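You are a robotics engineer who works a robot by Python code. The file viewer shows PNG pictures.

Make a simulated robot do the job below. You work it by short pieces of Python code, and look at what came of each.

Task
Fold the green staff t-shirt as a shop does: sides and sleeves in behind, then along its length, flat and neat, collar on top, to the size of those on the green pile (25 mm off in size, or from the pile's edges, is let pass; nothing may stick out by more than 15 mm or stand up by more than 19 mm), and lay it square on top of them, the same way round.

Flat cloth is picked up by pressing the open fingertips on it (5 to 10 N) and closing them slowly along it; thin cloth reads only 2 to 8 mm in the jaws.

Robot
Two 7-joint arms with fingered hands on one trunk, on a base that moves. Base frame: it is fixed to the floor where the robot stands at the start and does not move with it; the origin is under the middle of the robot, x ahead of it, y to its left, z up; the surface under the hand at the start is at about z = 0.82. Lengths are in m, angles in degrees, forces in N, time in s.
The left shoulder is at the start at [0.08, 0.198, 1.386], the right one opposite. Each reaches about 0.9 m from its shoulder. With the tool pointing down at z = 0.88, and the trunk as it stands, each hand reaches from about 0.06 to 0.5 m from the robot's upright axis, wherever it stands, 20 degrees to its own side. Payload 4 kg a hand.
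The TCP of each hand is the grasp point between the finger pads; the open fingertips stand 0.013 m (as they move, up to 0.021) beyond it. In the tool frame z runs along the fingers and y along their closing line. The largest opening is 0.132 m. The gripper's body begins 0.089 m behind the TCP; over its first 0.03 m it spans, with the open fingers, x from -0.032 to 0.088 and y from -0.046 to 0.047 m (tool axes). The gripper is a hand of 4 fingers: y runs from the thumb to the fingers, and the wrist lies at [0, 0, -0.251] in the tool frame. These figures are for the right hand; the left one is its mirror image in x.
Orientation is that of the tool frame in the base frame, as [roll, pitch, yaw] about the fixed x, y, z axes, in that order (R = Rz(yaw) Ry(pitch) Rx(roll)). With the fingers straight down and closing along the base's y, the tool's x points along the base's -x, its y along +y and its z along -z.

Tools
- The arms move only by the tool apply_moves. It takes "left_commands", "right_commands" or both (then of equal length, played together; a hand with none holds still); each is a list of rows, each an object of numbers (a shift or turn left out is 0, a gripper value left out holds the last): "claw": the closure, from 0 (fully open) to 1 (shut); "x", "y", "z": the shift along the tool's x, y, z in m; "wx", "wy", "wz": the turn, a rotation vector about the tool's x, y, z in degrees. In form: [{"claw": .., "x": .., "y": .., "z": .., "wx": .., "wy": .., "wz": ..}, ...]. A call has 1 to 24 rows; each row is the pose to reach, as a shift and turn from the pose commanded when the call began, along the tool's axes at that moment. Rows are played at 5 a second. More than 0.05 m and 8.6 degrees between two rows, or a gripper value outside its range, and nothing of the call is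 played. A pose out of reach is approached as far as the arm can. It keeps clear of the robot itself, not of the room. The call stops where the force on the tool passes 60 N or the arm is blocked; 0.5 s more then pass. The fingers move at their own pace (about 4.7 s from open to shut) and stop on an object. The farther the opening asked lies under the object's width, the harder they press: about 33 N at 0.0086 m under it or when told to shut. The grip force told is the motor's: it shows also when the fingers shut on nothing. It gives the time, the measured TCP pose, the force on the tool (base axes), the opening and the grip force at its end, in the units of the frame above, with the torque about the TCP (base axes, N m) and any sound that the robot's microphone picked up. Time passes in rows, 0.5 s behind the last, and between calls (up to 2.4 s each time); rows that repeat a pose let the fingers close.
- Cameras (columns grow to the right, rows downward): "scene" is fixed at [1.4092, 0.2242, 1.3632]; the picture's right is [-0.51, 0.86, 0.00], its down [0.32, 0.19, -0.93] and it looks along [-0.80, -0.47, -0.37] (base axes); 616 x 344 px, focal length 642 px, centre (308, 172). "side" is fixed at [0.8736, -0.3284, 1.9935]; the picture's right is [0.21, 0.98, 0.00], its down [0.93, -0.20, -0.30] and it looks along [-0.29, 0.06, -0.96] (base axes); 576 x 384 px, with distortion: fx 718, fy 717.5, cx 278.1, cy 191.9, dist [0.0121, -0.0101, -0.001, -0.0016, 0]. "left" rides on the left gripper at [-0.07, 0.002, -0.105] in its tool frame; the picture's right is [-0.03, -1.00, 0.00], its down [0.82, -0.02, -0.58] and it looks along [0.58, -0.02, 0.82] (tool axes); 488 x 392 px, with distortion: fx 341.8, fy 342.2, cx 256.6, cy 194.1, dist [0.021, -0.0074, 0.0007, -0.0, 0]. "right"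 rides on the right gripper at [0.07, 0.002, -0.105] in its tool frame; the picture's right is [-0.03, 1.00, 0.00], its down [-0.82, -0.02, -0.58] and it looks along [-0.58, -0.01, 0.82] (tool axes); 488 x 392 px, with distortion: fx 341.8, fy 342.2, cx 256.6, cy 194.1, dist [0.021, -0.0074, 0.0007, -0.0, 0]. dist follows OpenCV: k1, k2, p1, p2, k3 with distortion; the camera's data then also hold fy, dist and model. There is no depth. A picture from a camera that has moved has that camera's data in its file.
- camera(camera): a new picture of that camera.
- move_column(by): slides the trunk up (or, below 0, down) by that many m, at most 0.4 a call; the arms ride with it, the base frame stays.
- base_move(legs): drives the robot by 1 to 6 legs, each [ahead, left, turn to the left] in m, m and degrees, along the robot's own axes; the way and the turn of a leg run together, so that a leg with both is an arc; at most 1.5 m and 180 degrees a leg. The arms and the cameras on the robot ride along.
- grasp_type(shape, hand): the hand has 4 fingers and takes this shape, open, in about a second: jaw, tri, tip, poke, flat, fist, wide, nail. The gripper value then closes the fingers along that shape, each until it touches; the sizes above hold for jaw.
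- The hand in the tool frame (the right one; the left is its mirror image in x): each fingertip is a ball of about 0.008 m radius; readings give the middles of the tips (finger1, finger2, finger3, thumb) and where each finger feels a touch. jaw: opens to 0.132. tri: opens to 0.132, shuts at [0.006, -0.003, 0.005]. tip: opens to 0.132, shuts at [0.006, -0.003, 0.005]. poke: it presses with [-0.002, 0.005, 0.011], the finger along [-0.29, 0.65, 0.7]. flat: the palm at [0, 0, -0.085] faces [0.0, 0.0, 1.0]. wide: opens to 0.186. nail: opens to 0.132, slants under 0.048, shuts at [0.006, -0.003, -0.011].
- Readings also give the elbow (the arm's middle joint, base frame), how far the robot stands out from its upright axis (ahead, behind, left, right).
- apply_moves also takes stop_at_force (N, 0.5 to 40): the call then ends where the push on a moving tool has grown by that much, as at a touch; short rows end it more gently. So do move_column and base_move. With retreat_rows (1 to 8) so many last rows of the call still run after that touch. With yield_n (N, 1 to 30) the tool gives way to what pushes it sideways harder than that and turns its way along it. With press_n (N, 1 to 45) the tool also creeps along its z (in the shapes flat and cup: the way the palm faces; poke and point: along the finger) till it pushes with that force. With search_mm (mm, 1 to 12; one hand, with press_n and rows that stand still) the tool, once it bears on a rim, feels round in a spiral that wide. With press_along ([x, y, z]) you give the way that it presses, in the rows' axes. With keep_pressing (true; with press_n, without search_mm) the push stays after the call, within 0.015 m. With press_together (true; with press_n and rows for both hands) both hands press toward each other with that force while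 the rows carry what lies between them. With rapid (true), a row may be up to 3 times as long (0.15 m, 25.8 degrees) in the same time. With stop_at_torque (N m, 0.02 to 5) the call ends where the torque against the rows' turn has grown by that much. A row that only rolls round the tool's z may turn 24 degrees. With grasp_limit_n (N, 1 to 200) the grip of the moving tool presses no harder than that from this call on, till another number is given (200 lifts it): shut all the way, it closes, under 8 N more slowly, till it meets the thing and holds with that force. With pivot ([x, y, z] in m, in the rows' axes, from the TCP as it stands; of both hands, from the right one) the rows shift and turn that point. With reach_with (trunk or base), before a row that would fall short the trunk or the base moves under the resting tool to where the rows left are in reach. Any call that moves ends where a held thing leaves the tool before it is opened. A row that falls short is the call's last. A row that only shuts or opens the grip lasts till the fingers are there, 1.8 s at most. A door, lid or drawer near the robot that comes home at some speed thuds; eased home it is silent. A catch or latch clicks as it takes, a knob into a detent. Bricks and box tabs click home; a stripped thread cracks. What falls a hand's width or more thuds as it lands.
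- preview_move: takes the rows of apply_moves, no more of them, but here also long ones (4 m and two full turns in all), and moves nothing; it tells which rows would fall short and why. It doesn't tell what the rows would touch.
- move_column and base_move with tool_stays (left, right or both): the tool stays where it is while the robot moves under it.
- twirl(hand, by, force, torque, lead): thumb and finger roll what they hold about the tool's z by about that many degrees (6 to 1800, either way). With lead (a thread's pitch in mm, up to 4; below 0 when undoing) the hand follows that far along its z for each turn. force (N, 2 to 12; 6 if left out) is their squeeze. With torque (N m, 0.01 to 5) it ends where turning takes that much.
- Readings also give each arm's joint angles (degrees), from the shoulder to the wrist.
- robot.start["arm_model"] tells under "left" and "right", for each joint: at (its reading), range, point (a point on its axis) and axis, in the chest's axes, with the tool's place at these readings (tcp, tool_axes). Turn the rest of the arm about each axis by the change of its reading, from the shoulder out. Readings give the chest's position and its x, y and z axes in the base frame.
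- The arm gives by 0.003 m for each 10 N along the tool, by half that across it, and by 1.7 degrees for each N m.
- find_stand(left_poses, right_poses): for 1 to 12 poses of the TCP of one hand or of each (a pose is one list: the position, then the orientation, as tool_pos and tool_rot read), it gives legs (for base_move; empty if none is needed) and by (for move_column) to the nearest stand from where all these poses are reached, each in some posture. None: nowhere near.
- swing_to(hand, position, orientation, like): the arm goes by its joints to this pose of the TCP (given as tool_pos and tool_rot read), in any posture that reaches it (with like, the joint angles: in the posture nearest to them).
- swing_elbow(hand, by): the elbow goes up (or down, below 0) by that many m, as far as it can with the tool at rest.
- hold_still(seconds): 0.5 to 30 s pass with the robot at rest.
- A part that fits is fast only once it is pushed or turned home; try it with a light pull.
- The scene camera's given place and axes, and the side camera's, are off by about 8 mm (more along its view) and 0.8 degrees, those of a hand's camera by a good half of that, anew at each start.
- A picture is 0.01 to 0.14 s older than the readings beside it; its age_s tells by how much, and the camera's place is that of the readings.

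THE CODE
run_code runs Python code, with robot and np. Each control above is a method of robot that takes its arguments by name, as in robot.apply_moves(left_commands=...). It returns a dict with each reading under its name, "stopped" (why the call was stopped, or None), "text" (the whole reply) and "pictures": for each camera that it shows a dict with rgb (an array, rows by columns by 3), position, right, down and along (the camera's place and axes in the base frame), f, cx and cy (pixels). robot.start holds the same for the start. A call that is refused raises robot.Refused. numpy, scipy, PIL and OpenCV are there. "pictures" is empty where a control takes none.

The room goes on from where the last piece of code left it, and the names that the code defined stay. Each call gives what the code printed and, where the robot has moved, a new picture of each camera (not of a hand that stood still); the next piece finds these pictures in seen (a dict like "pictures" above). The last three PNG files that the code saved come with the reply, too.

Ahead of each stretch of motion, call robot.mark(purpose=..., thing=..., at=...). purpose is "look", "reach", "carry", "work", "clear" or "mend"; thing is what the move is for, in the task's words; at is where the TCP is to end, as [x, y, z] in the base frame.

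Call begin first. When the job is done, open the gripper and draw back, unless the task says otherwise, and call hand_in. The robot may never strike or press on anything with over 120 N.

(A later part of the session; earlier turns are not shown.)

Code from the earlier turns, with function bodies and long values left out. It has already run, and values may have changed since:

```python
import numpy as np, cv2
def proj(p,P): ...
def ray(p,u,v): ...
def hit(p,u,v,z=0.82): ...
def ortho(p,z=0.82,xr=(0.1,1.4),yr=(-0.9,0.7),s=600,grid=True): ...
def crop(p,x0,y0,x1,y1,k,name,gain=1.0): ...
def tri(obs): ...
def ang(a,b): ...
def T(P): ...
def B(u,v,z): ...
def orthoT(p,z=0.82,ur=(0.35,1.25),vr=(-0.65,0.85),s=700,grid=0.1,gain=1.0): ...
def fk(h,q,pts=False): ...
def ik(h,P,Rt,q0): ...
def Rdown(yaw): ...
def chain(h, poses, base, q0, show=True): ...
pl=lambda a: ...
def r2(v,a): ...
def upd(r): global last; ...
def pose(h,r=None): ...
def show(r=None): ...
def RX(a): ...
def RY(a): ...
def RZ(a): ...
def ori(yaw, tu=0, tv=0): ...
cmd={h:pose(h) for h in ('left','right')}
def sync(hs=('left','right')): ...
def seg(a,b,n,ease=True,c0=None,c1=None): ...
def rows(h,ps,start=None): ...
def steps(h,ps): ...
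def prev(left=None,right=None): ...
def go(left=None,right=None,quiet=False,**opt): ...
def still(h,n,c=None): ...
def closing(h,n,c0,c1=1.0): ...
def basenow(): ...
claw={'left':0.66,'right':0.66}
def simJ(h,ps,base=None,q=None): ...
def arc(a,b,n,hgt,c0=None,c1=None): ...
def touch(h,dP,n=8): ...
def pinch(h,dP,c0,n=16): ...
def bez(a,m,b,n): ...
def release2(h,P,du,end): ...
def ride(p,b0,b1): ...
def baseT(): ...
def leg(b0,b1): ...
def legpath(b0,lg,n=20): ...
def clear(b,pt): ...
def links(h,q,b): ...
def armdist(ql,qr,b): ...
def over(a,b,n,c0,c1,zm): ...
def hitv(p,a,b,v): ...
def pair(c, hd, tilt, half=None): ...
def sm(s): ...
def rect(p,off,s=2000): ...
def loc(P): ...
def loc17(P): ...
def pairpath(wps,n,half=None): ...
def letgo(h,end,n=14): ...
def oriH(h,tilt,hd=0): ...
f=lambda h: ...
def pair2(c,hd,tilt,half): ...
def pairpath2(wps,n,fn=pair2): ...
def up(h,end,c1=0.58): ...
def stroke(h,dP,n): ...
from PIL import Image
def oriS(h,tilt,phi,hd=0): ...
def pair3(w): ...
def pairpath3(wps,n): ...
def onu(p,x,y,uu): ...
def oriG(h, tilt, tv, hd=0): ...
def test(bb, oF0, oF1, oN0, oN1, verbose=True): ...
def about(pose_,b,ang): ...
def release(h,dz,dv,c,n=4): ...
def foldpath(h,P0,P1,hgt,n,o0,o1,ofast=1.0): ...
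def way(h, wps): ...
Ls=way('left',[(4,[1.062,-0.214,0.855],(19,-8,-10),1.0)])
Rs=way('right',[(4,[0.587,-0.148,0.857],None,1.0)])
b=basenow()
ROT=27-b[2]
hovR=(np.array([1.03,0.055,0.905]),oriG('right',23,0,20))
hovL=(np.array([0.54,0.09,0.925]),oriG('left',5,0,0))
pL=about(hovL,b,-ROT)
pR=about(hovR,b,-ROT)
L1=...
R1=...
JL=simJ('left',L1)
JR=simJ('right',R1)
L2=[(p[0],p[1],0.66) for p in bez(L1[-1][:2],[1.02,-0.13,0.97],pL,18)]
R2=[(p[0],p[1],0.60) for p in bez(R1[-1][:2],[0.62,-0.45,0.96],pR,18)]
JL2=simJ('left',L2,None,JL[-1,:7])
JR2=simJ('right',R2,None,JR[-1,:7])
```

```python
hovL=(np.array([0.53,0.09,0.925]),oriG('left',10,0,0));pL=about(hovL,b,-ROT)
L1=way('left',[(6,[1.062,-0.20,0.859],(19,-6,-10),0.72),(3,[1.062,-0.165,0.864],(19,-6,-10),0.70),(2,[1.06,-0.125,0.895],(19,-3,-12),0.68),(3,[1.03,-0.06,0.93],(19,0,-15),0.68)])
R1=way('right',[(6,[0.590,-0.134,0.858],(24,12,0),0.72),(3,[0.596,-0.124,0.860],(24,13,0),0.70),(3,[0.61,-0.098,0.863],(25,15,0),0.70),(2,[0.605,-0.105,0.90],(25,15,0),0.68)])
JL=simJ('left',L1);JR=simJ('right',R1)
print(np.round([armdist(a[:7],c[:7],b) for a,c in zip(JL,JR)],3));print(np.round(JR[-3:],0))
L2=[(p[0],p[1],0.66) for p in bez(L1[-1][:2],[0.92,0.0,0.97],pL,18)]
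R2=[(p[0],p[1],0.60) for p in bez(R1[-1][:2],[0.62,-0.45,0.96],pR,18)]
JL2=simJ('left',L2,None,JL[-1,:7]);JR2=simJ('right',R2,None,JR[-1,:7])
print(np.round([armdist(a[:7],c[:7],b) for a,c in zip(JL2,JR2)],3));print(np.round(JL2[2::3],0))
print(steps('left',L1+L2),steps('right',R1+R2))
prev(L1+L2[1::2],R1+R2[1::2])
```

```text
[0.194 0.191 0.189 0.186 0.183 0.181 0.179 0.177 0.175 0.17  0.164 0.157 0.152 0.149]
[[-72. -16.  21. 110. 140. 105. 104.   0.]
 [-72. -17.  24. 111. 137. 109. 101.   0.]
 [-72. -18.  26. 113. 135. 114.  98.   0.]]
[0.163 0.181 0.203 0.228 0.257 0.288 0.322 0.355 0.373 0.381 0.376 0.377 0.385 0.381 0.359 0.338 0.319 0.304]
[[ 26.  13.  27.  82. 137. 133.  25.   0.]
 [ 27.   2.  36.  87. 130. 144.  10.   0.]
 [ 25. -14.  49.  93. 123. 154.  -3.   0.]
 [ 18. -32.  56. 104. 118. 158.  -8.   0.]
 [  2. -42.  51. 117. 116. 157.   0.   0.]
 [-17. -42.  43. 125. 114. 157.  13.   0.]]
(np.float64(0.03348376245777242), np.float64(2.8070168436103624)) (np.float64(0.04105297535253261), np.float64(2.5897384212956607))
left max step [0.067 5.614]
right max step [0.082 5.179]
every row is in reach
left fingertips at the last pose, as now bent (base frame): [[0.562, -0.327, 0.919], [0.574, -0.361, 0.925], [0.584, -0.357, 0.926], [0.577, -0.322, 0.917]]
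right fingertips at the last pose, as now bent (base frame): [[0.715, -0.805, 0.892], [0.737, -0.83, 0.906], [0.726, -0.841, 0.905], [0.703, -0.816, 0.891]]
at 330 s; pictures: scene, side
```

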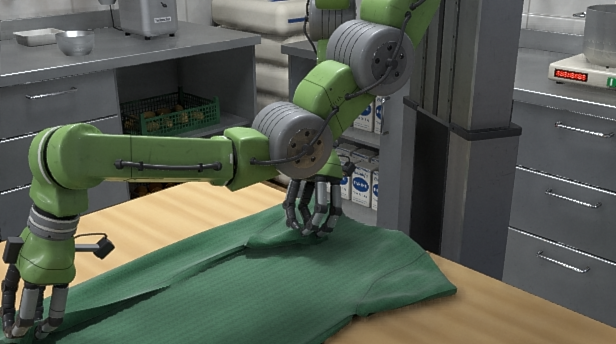

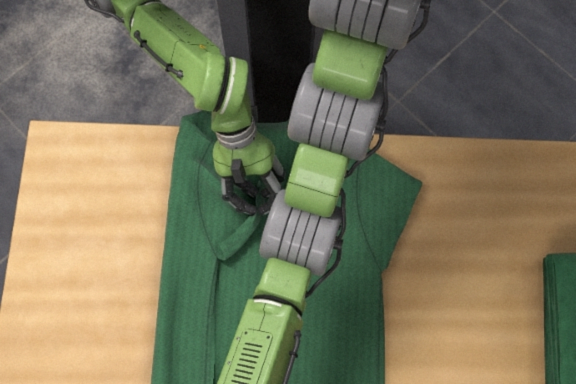

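```python
L1=way('left',[(6,[1.062,-0.20,0.859],(19,-6,-10),0.72),(3,[1.062,-0.165,0.864],(19,-6,-10),0.70),(2,[1.064,-0.125,0.895],(19,-3,-12),0.68),(3,[1.06,-0.07,0.925],(19,0,-15),0.68)])
R1=way('right',[(6,[0.590,-0.134,0.858],(24,12,0),0.72),(3,[0.596,-0.124,0.860],(24,13,0),0.70),(3,[0.61,-0.098,0.863],(25,15,0),0.70),(2,[0.605,-0.112,0.90],(25,15,0),0.68)])
JL=simJ('left',L1);JR=simJ('right',R1)
L2=[(p[0],p[1],0.66) for p in bez(L1[-1][:2],[0.95,-0.10,0.97],pL,18)]
R2=[(p[0],p[1],0.60) for p in bez(R1[-1][:2],[0.62,-0.45,0.96],pR,18)]
JL2=simJ('left',L2,None,JL[-1,:7]);JR2=simJ('right',R2,None,JR[-1,:7])
d=[armdist(a[:7],c[:7],b) for a,c in zip(np.vstack([JL,JL2]),np.vstack([JR,JR2]))];print(np.round(min(d),3));print(np.round(JL2[8::2],0))
assert min(d)>0.155
robot.mark(purpose='clear',thing='green staff t-shirt, right side',at=B(0.605,-0.112,0.90).tolist())
r=go(L1,R1,quiet=True);print(r['stopped'])
robot.mark(purpose='reach',thing='green staff t-shirt, left hem corner and left sleeve',at=B(*hovR[0]).tolist())
r=go(L2,R2)
```

```text
0.161
[[ 17.  -6.  43.  90. 124. 150.   6.   0.]
 [ 13. -19.  51.  96. 119. 155.   1.   0.]
 [  7. -31.  54. 105. 117. 158.  -0.   0.]
 [ -2. -39.  51. 114. 115. 158.   3.   0.]
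 [-12. -42.  46. 122. 115. 157.  10.   0.]]
None
right synced, off 0.0051 0.4
t 338.5 stopped None
base [ 0.313 -0.159] -27.6 chest z 1.3152
left [0.6403, -0.1879, 0.925] z [ 0.102 -0.145 -0.984] x [ 0.574 -0.8    0.177] F [2.249 0.889 1.4  ] w 0.0426 g 0.1 q [-16.5, -49.0, 50.8, 121.0, 122.2, 147.6, 20.8]
right [0.9025, -0.6169, 0.9001] z [ 0.318 -0.217 -0.923] x [-0.76   0.524 -0.384] F [-0.182 -1.699  0.   ] w 0.0522 g 0.1 q [-7.4, 38.2, 11.9, 52.2, 145.4, 96.2, 75.1]
at 339 s; pictures: scene, right, left, side
```

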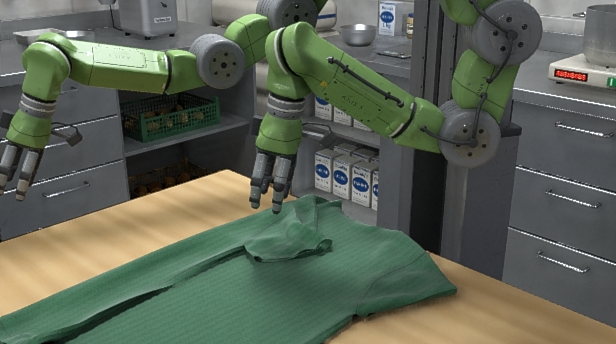

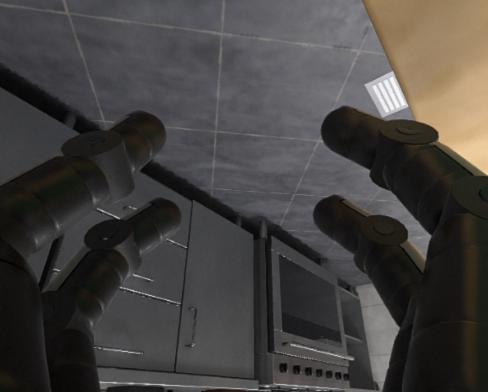

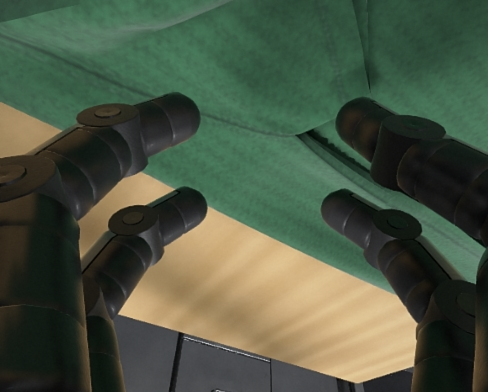

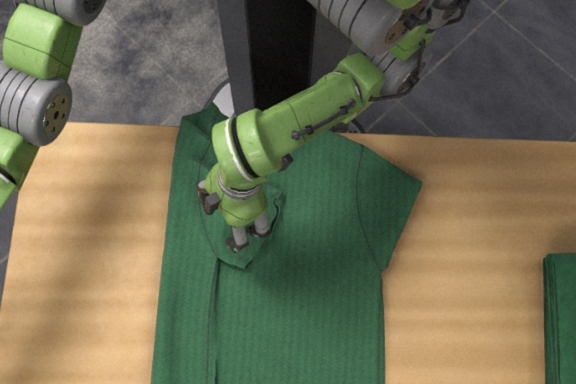

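```python
r=upd(robot.base_move(legs=[[0,0,float(ROT)]]));sync();show()
```

```text
t 341.2 stopped None
base [ 0.313 -0.156] 27.4 chest z 1.3152
left [0.5274, 0.0935, 0.925] z [ 0.179 -0.004 -0.984] x [0.984 0.009 0.179] F [0.394 2.477 1.7  ] w 0.0426 g 0.2 q [-16.4, -49.0, 50.8, 120.9, 122.3, 147.6, 20.6]
right [1.0289, 0.0617, 0.9002] z [ 0.362  0.134 -0.923] x [-0.865 -0.321 -0.386] F [ 0.387  0.1   -1.4  ] w 0.0522 g 0.0 q [-7.5, 38.2, 11.9, 52.2, 145.3, 96.1, 75.3]
at 341 s; pictures: scene, right, left, side
```

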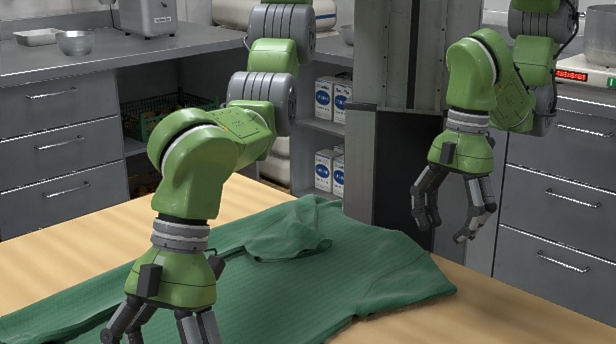

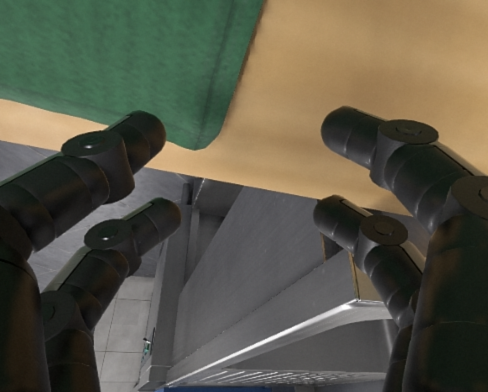

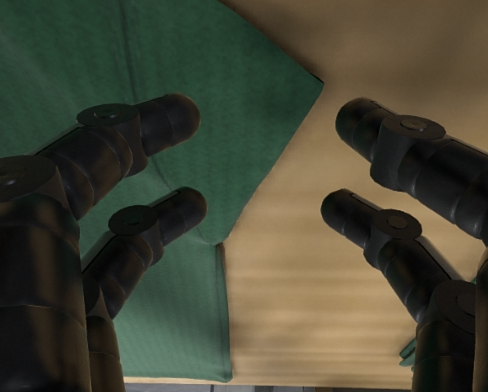

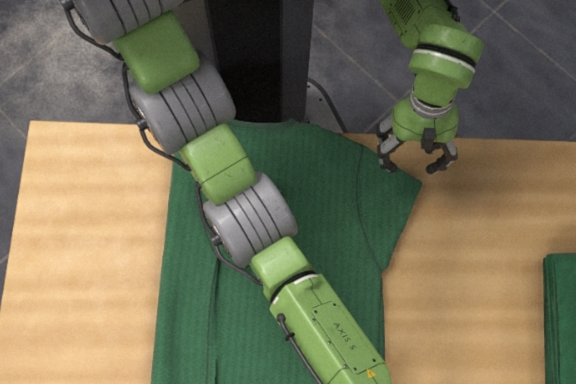

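```python
Image.fromarray(orthoT(seen['left'],0.828,(0.45,0.85),(-0.08,0.22),2200,0.05,1.8)).save('o.png')
Image.fromarray(orthoT(seen['right'],0.828,(0.95,1.16),(-0.1,0.18),3000,0.05,1.5)).save('o2.png')
crop(seen['scene'],200,180,470,330,4,'c.png',1.6)
```

```text
at 341 s; pictures: o.png, o2.png, c.png
```

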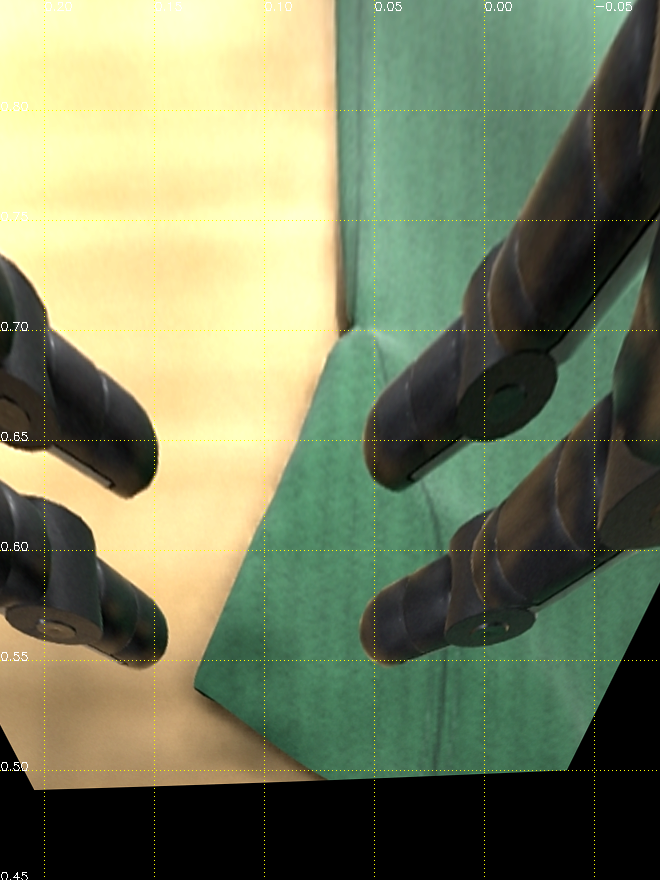

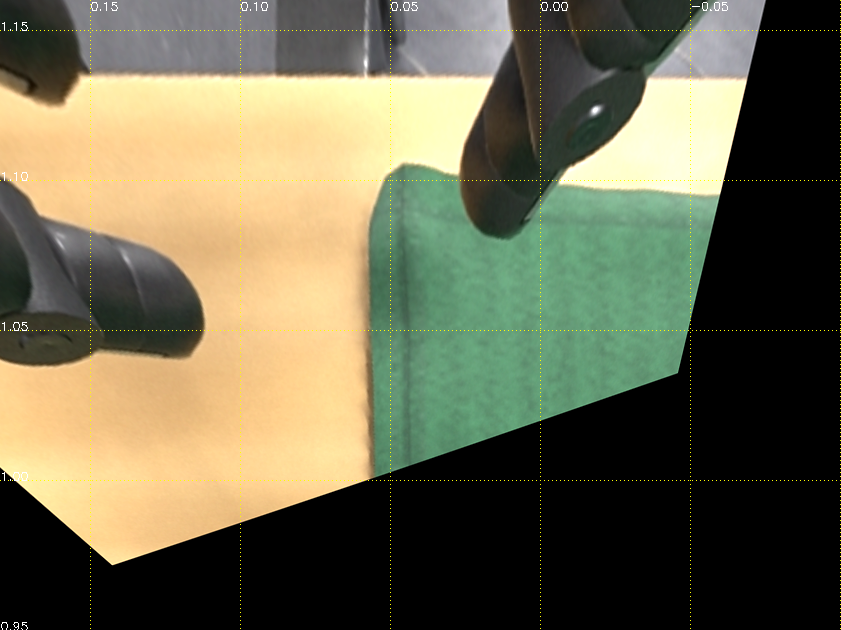

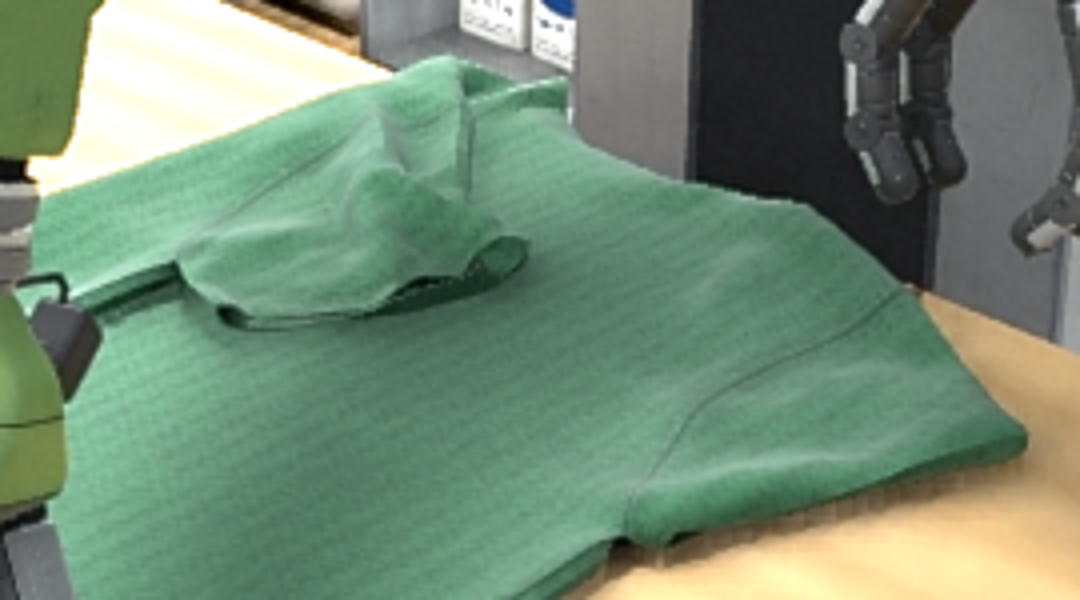

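```python
gR=(np.array([1.062,0.045,0.853]),oriG('right',25,0,20));gL=(np.array([0.568,0.113,0.850]),oriG('left',0,0,0))
Rs=[(p[0],p[1],0.60) for p in bez(cmd['right'],[1.058,0.046,0.90],gR,7)]
Ls=[(p[0],p[1],0.62) for p in bez(cmd['left'],[0.566,0.113,0.92],gL,7)]
print(np.round(simJ('left',Ls)[-1],1),np.round(simJ('right',Rs)[-1],1))
r=go(Ls,Rs,quiet=True)
r=go(touch('left',np.array([0,0,-0.007]),8),touch('right',np.array([0,0,-0.005]),8),press_n=7)
```

```text
[-16.2 -33.6  48.1  97.2 121.5 145.9  20.3   0. ] [ -4.2  44.8   3.2  42.9 152.5  78.6  80.5   0. ]
left synced, off 0.0049 0.1
right synced, off 0.0071 0.2
t 345.9 stopped None
base [ 0.313 -0.156] 27.4 chest z 1.3158
left [0.5677, 0.1135, 0.8381] z [ 0.002 -0.    -1.   ] x [ 1.    -0.001  0.002] F [-1.055  1.69   5.2  ] w 0.049 g 0.1 q [-15.5, -34.8, 48.2, 95.9, 125.7, 140.5, 23.9]
right [1.0664, 0.047, 0.8428] z [ 0.396  0.147 -0.906] x [-0.852 -0.309 -0.423] F [-0.216 -0.365  6.1  ] w 0.0526 g 0.0 q [-4.5, 47.5, 1.0, 39.5, 153.8, 74.7, 82.3]
at 346 s; pictures: scene, right, left, side
```

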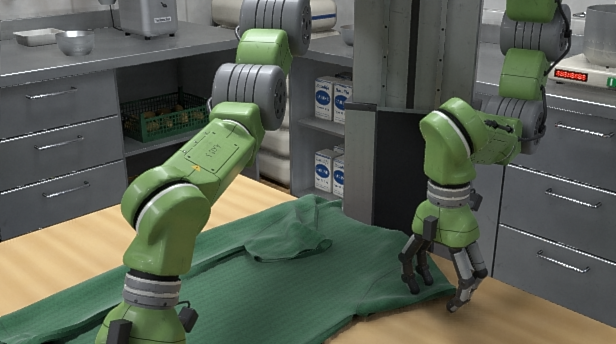

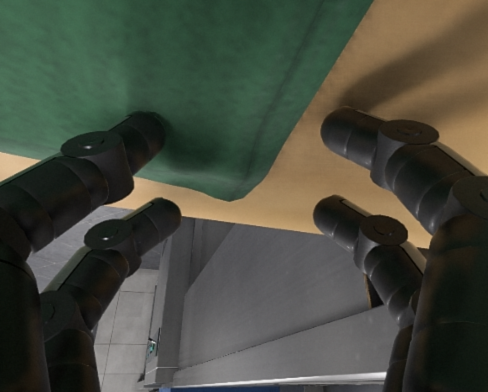

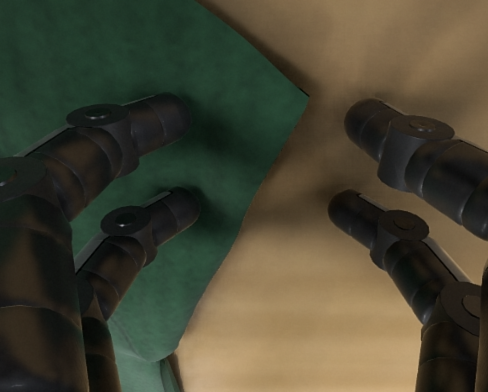

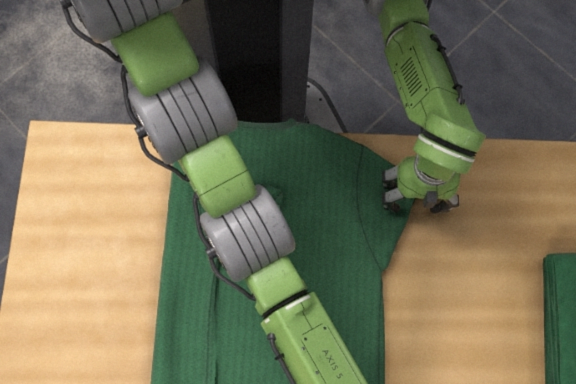

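```python
def closemove(h,n,c0,dP,m=3):
    P,R=cmd[h];dP=np.array(dP,float)
    return [(P+dP*(i+1)/n,R,c0+(1-c0)*(i+1)/n) for i in range(n)]+[(P+dP,R,1.0)]*m
r=go(closemove('left',12,0.62,[0,-0.014,0]),closemove('right',12,0.60,[0.005,-0.015,0]),press_n=7)
```

```text
left synced, off 0.0044 0.3
right synced, off 0.0045 0.1
t 349.3 stopped None
base [ 0.313 -0.156] 27.4 chest z 1.3158
left [0.5681, 0.0996, 0.8337] z [ 0.005  0.003 -1.   ] x [ 1.    -0.001  0.005] F [-0.514  3.998  6.9  ] w 0.0136 g 33.3 q [-18.6, -34.4, 46.4, 96.9, 126.4, 139.3, 27.7]
right [1.0739, 0.0336, 0.8394] z [ 0.398  0.147 -0.906] x [-0.852 -0.307 -0.424] F [-0.446  1.331  7.2  ] w 0.0152 g 33.0 q [-2.9, 47.7, 0.6, 39.0, 154.8, 73.7, 81.0]
at 350 s; pictures: scene, right, left, side
```

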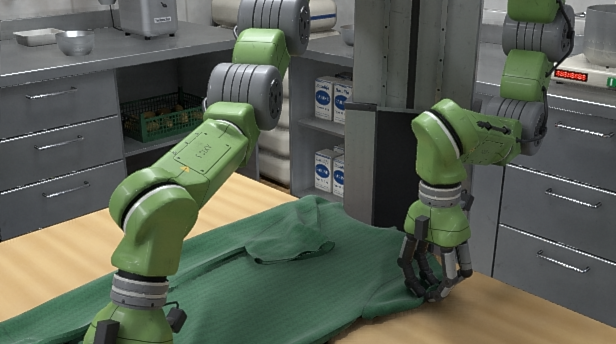

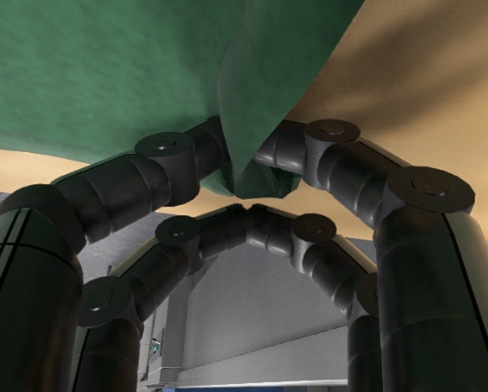

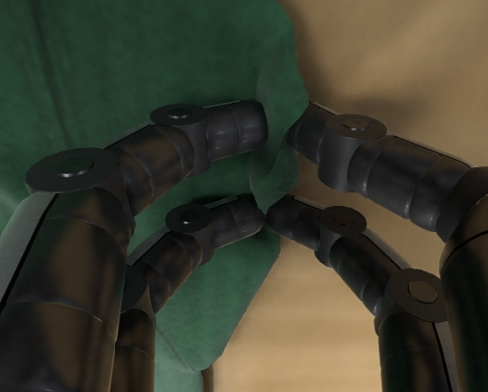

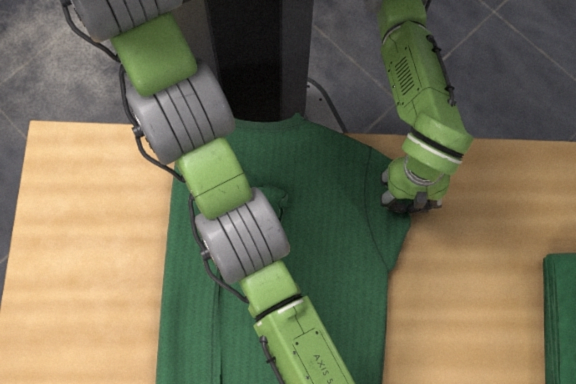

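```python
Rs=foldpath('right',cmd['right'][0],[1.074,-0.048,0.860],0.05,18,(25,0,20),(22,8,12))
Ls=foldpath('left',cmd['left'][0],[0.572,-0.098,0.870],0.10,18,(0,0,0),(20,-10,0),2.2)
b=basenow();JL=simJ('left',Ls);JR=simJ('right',Rs)
print(np.round(JL[1::3],0));print(np.round(JR[1::4],0));d=[armdist(a[:7],c[:7],b) for a,c in zip(JL,JR)];print(np.round(min(d),3))
assert min(d)>0.16 and JL[:,7].max()<2 and JR[:,7].max()<2
robot.mark(purpose='work',thing='green staff t-shirt, left side and sleeve folded in',at=B(0.572,-0.10,0.865).tolist())
r=go(Ls,Rs)
```

```text
[[-19. -36.  49. 100. 126. 141.  27.   0.]
 [-22. -41.  53. 108. 125. 145.  29.   0.]
 [-32. -43.  54. 116. 124. 147.  38.   0.]
 [-46. -38.  46. 121. 125. 142.  54.   0.]
 [-55. -33.  34. 123. 131. 130.  72.   0.]
 [-58. -31.  27. 122. 138. 118.  82.   0.]]
[[ -2.  47.   2.  40. 154.  76.  80.   0.]
 [ -1.  43.   7.  47. 153.  86.  76.   0.]
 [  3.  38.  11.  52. 153.  93.  72.   0.]
 [  6.  36.  11.  54. 155.  92.  72.   0.]
 [  7.  36.   9.  52. 158.  88.  74.   0.]]
0.219
right synced, off 0.0055 0.3
t 355.3 stopped None
base [ 0.313 -0.156] 27.4 chest z 1.3158
left [0.5717, -0.0987, 0.8682] z [ 0.332 -0.164 -0.929] x [0.943 0.059 0.327] F [0.525 1.168 1.8  ] w 0.0134 g 33.4 q [-58.0, -29.2, 22.6, 123.1, 139.4, 116.3, 83.2]
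right [1.0737, -0.0506, 0.8552] z [ 0.338  0.203 -0.919] x [-0.918 -0.146 -0.37 ] F [-1.384  0.16   1.1  ] w 0.0074 g 15.5 q [6.7, 34.8, 9.6, 53.1, 158.2, 88.7, 73.6]
at 355 s; pictures: scene, right, left, side
```

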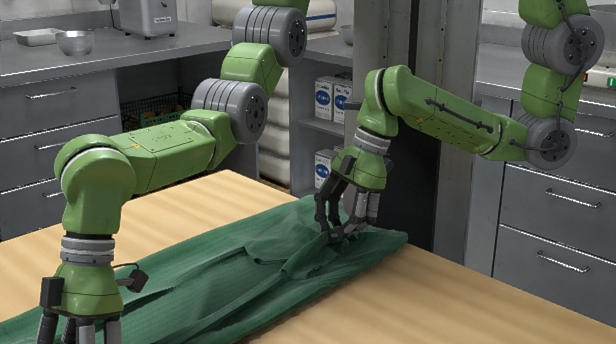

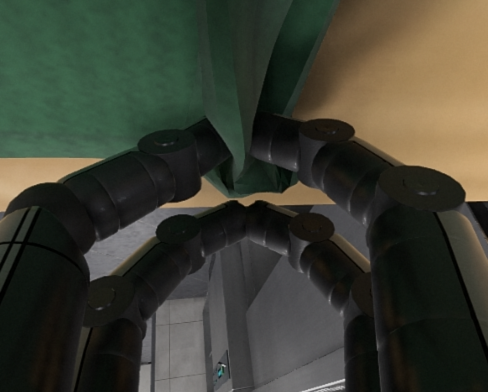

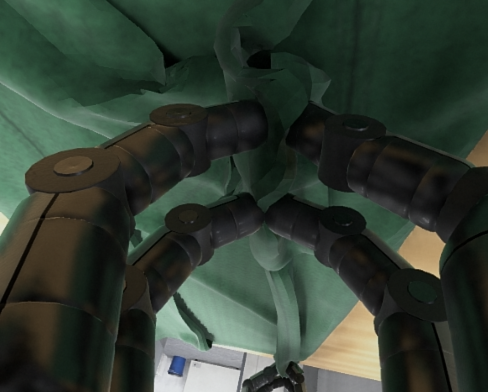

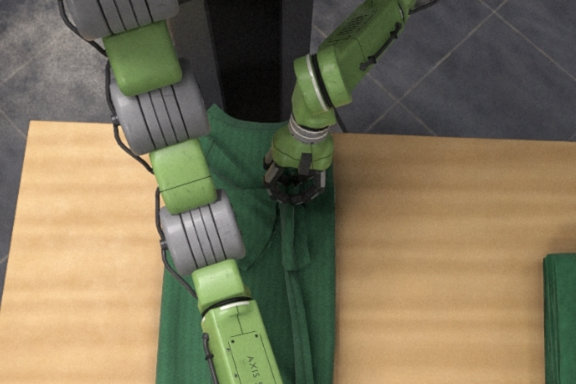

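```python
Image.fromarray(orthoT(seen['side'],0.83,(0.35,0.92),(-0.40,0.1),1900,0.05,1.9)).save('o3.png')
Image.fromarray(orthoT(seen['right'],0.83,(0.98,1.16),(-0.18,0.08),3000,0.05,1.5)).save('o2.png')
crop(seen['scene'],100,180,430,344,4,'c.png',1.7)
```

```text
at 355 s; pictures: o3.png, o2.png, c.png
```

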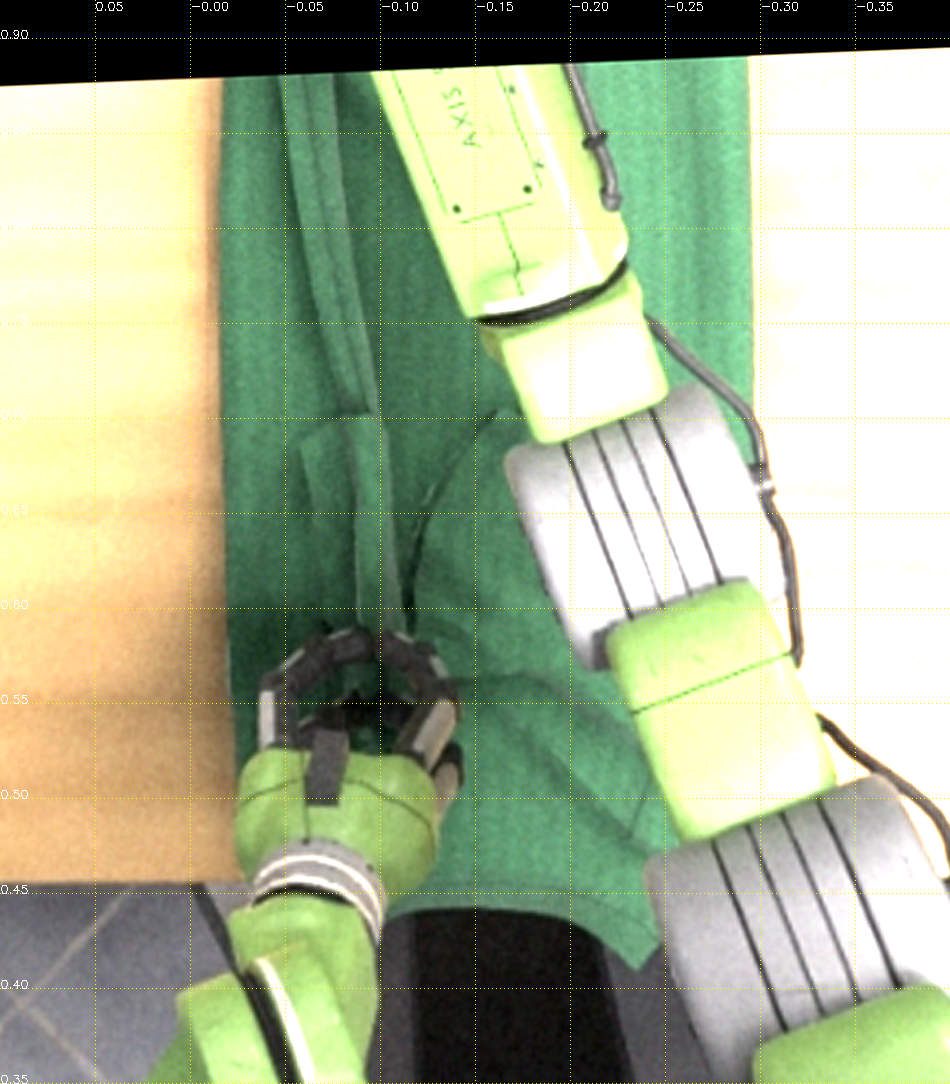

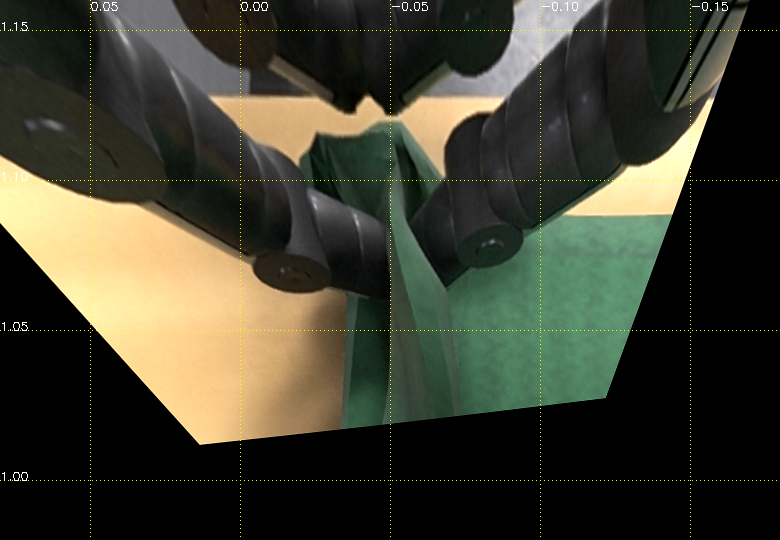

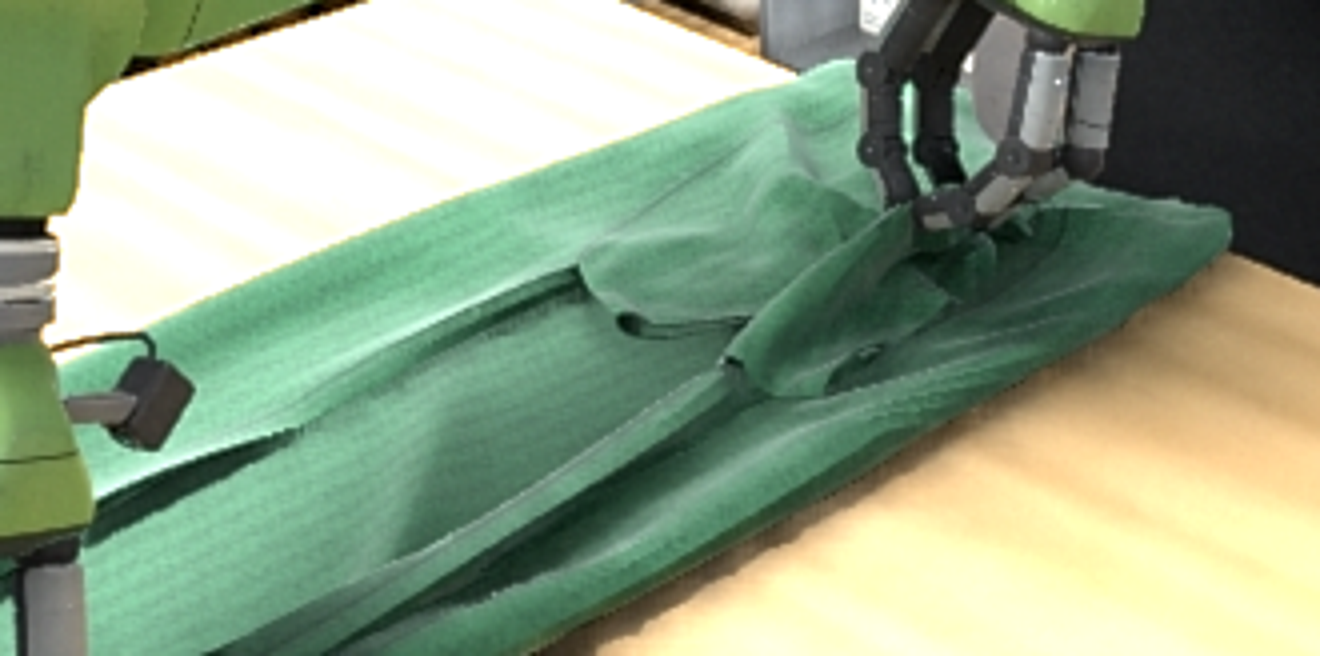

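```python
R1=way('right',[(6,[1.074,-0.062,0.857],(22,7,10),0.72),(4,[1.072,-0.112,0.860],(21,6,10),0.70),(2,[1.07,-0.145,0.895],(20,3,12),0.68),(3,[1.05,-0.20,0.925],(20,0,15),0.66)])
L1=way('left',[(6,[0.572,-0.110,0.866],(20,-10,0),0.72),(4,[0.578,-0.140,0.868],(21,-12,0),0.70),(2,[0.57,-0.13,0.905],(21,-12,0),0.68),(3,[0.53,-0.08,0.95],(21,-8,0),0.68)])
JL=simJ('left',L1);JR=simJ('right',R1);d=[armdist(a[:7],c[:7],b) for a,c in zip(JL,JR)];print(np.round(d,3));print(np.round(JL[-4:],0))
print(steps('left',L1),steps('right',R1))
assert min(d)>0.16 and JL[:,7].max()<2 and JR[:,7].max()<2
robot.mark(purpose='clear',thing='green staff t-shirt, left side',at=B(0.53,-0.08,0.95).tolist())
r=go(L1,R1)
```

```text
[0.225 0.224 0.222 0.221 0.219 0.218 0.214 0.211 0.207 0.204 0.204 0.206 0.217 0.229 0.242]
[[-64. -28.  27. 123. 134. 123.  85.   0.]
 [-64. -32.  30. 126. 130. 128.  81.   0.]
 [-63. -36.  34. 129. 126. 132.  77.   0.]
 [-63. -41.  38. 131. 123. 137.  73.   0.]]
(np.float64(0.02608745973749754), np.float64(1.3333333333333357)) (np.float64(0.024072806234421495), np.float64(1.891601764513145))
t 358.9 stopped None
base [ 0.313 -0.156] 27.4 chest z 1.3158
left [0.5311, -0.0804, 0.9475] z [ 0.352 -0.134 -0.926] x [0.936 0.05  0.349] F [1.431 0.059 0.7  ] w 0.0414 g 0.0 q [-62.6, -39.7, 36.4, 132.2, 122.6, 136.8, 72.3]
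right [1.0496, -0.1992, 0.9247] z [ 0.329  0.086 -0.94 ] x [-0.91  -0.238 -0.34 ] F [ 0.762 -1.353  0.2  ] w 0.043 g 0.1 q [18.8, 19.8, 26.1, 68.9, 143.1, 116.5, 45.5]
at 359 s; pictures: scene, right, left, side
```

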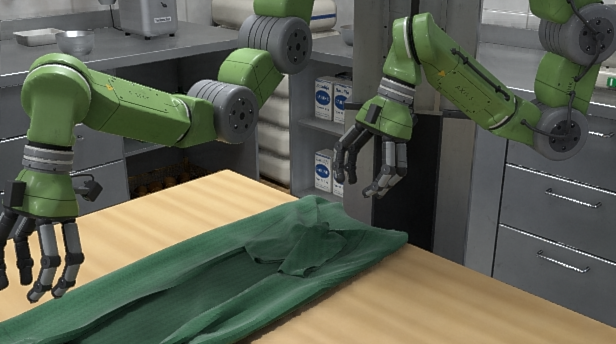

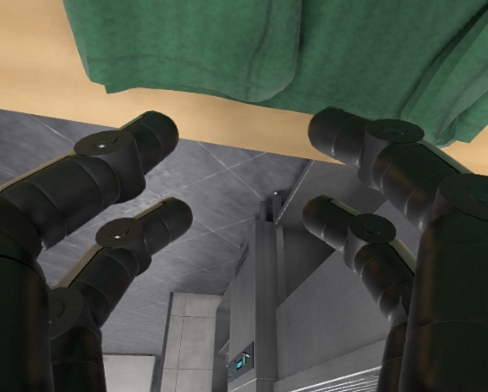

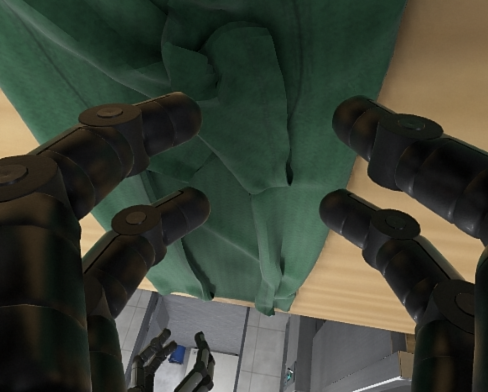

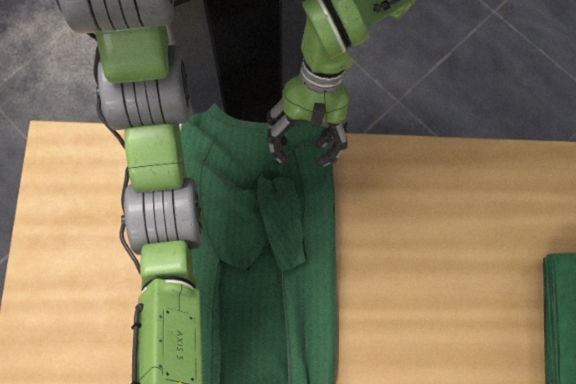

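```python
crop(seen['scene'],150,180,430,344,4,'c.png',1.7)
crop(seen['left'],100,0,420,330,3,'c2.png',2.0)
Image.fromarray(orthoT(seen['right'],0.83,(0.98,1.16),(-0.34,0.02),3000,0.05,1.5)).save('o2.png')
```

```text
at 359 s; pictures: c.png, c2.png, o2.png
```

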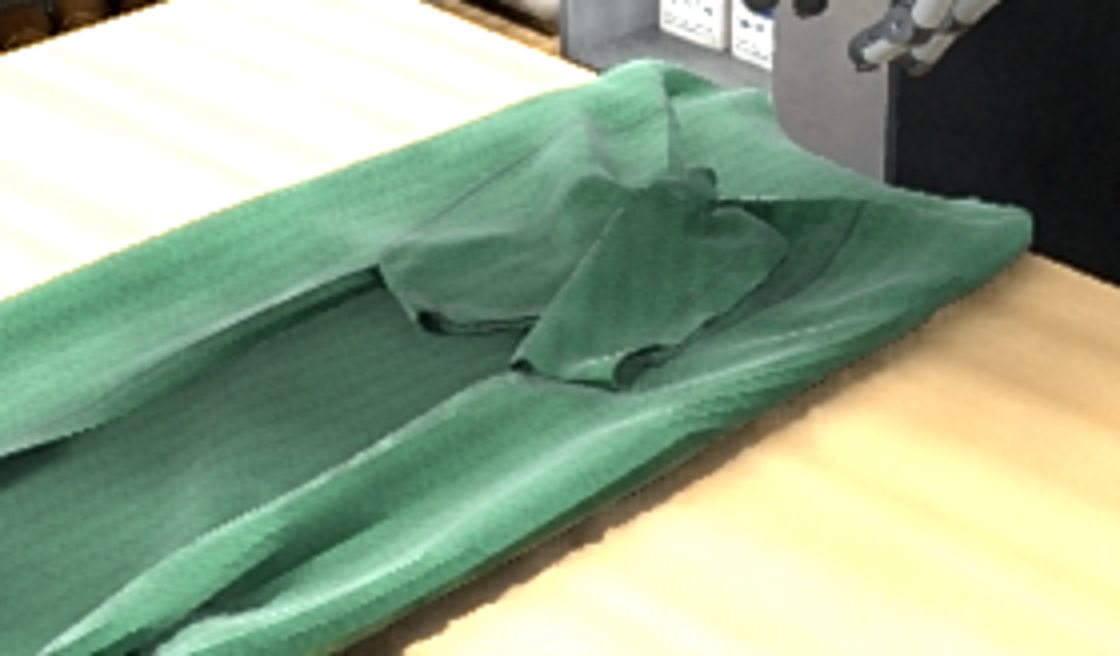

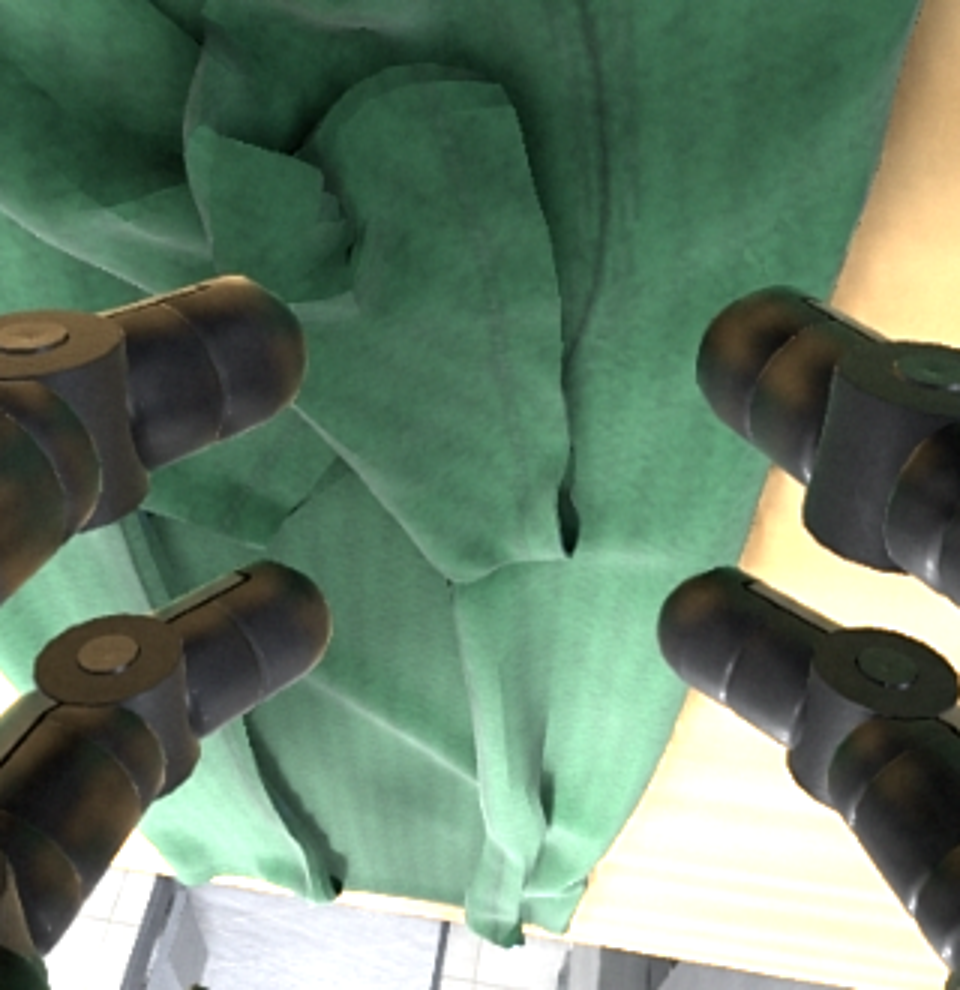

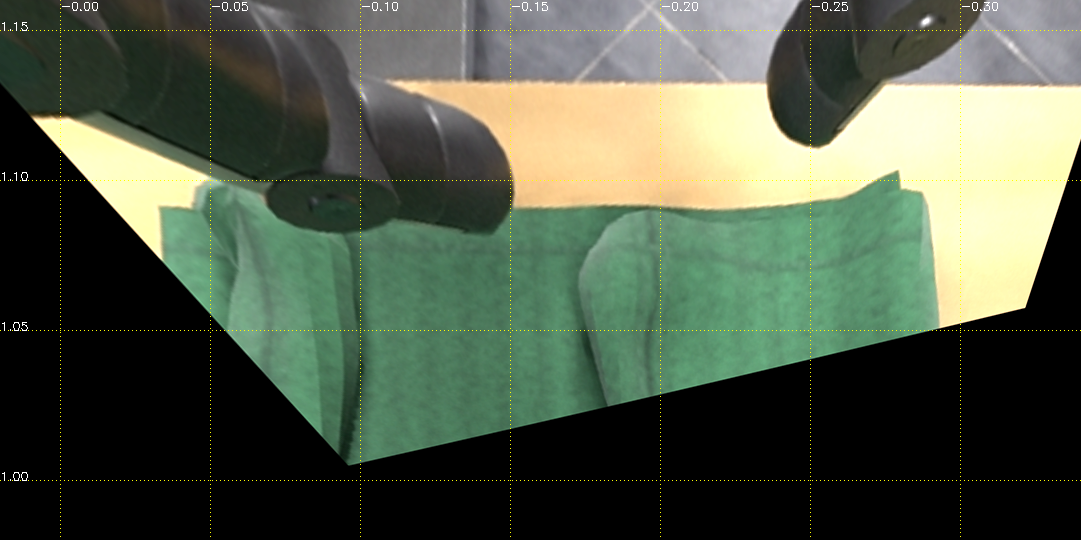

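```python
Image.fromarray(orthoT(seen['side'],0.84,(0.38,0.90),(-0.33,0.03),2200,0.05,2.1)).save('o3.png')
```

```text
at 359 s; pictures: o3.png
```

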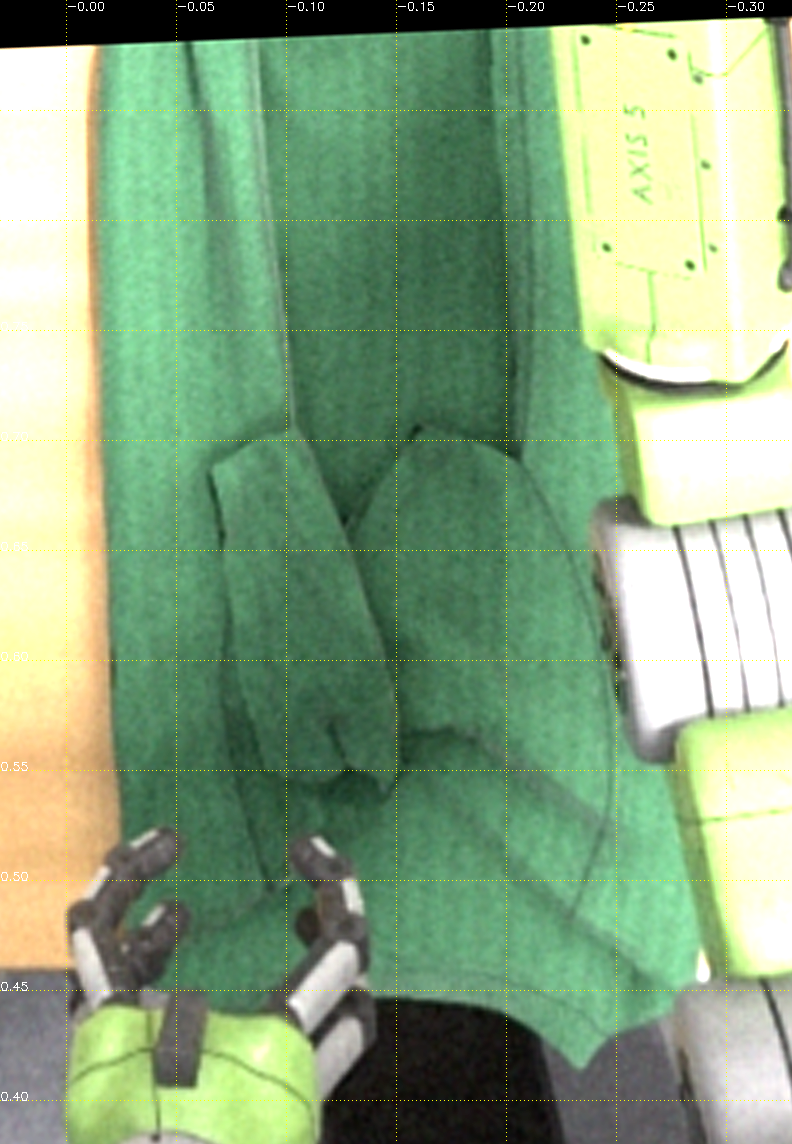

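```python
S=seen
def so(x,y): return tuple(proj(S['side'],B(0.90-y/2200,0.03-x/2200,0.84)))
F={'crumple':((166.7,43.3),so(385,790),(328,223.8)),'cuff top':((267.3,29.3),None,(347,240)),'cuff low':((289.3,185),so(212,467),(303.8,276.3)),'armpit':((251,194),so(295,430),(278,271.3)),'R cuff low':((188,182),so(420,430),(256,261))}
for n,(l,s,c) in F.items():
    o=[('l+c',tri([(S['left'],*l),(S['scene'],*c)]))]
    if s is not None: o+=[('l+s',tri([(S['left'],*l),(S['side'],*s)])),('s+c',tri([(S['side'],*s),(S['scene'],*c)]))]
    print(n,[(k,np.round(T(v[0] if isinstance(v,tuple) else v),3)) for k,v in o])
```

```text
crumple [('l+c', array([ 0.544, -0.146,  0.847])), ('l+s', array([ 0.544, -0.146,  0.851])), ('s+c', array([ 0.542, -0.145,  0.844]))]
cuff top [('l+c', array([ 0.543, -0.095,  0.829]))]
cuff low [('l+c', array([ 0.687, -0.063,  0.832])), ('l+s', array([ 0.686, -0.065,  0.834])), ('s+c', array([ 0.684, -0.065,  0.829]))]
armpit [('l+c', array([ 0.708, -0.099,  0.834])), ('l+s', array([ 0.704, -0.102,  0.838])), ('s+c', array([ 0.703, -0.104,  0.829]))]
R cuff low [('l+c', array([ 0.705, -0.161,  0.83 ])), ('l+s', array([ 0.703, -0.162,  0.835])), ('s+c', array([ 0.701, -0.161,  0.825]))]
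at 359 s; pictures: none, as the robot has not moved
```

```python
l,r_=pair([1.075,-0.163,0.90],0,0,0.10);print(np.round(l[1],2),np.round(r_[1],2))
b=basenow();b1=(0.39,-0.162,0.0,b[3])
def carry(pose_,b_from,b_to):
    # pose as it must be at base b_from so that it becomes pose_ at base b_to
    Rz=RZ(b_from[2]-b_to[2]);P=np.array(pose_[0])-[b_to[0],b_to[1],0]
    return (Rz@P+[b_from[0],b_from[1],0],Rz@pose_[1])
hl,hr=pair([1.06,-0.163,0.915],0,3,0.10)
pL=carry(hl,b,b1);pR=carry(hr,b,b1);print(pL[0],pR[0])
Ls=[(p[0],p[1],0.60) for p in bez(cmd['left'],[0.62,0.12,0.97],pL,20)]
Rs=[(p[0],p[1],0.60) for p in bez(cmd['right'],[1.0,-0.1,0.93],pR,20)]
JL=simJ('left',Ls);JR=simJ('right',Rs);print(np.round(JL[1::3],0));print(np.round(JR[1::3],0));print(np.round([armdist(a[:7],c[:7],b) for a,c in zip(JL,JR)],3))
print(steps('left',Ls),steps('right',Rs))
gl,gr=pair([1.082,-0.163,0.836],0,0,0.10)
print(np.round(simJ('left',[gl],b1,JL[-1,:7]),1),np.round(simJ('right',[gr],b1,JR[-1,:7]),1))
print(leg(b,b1))
```

```text
[[-0. -1. -0.]
 [-1.  0.  0.]
 [ 0.  0. -1.]] [[-0. -1. -0.]
 [-1.  0.  0.]
 [ 0.  0. -1.]]
[0.865 0.241 0.915] [0.957 0.063 0.915]
[[-53. -41.  40. 130. 126. 139.  59.   0.]
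 [-35. -42.  51. 119. 129. 144.  31.   0.]
 [-21. -38.  65.  99. 128. 149.   4.   0.]
 [-14. -24.  69.  76. 127. 149. -16.   0.]
 [-11.  -2.  61.  56. 130. 142. -26.   0.]
 [-10.  21.  45.  41. 135. 130. -30.   0.]
 [-10.  42.  27.  29. 141. 116. -29.   0.]]
[[ 18.  20.  27.  68. 143. 117.  39.   0.]
 [ 15.  20.  28.  66. 142. 120.  26.   0.]
 [ 11.  20.  30.  63. 141. 123.  11.   0.]
 [  5.  23.  31.  57. 139. 125.  -4.   0.]
 [ -0.  28.  29.  50. 138. 125. -17.   0.]
 [ -6.  35.  26.  42. 138. 123. -26.   0.]
 [ -9.  43.  21.  36. 139. 119. -31.   0.]]
[0.249 0.258 0.268 0.278 0.288 0.297 0.306 0.315 0.323 0.327 0.328 0.324 0.316 0.299 0.277 0.257 0.239 0.223 0.21  0.2  ]
(np.float64(0.02945626041729527), np.float64(4.198610884950166)) (np.float64(0.01789746533805057), np.float64(6.446817103684544))
[[ -9.2  69.3 -12.   18.8 154.3  87.6 -16.4   9.8]] [[ -8.8  69.2 -12.   18.9 154.4  87.7 -16.9   9.4]]
[0.07112051740309148, -0.023831750683051024, -27.449999999999996]
at 359 s; pictures: none, as the robot has not moved
```

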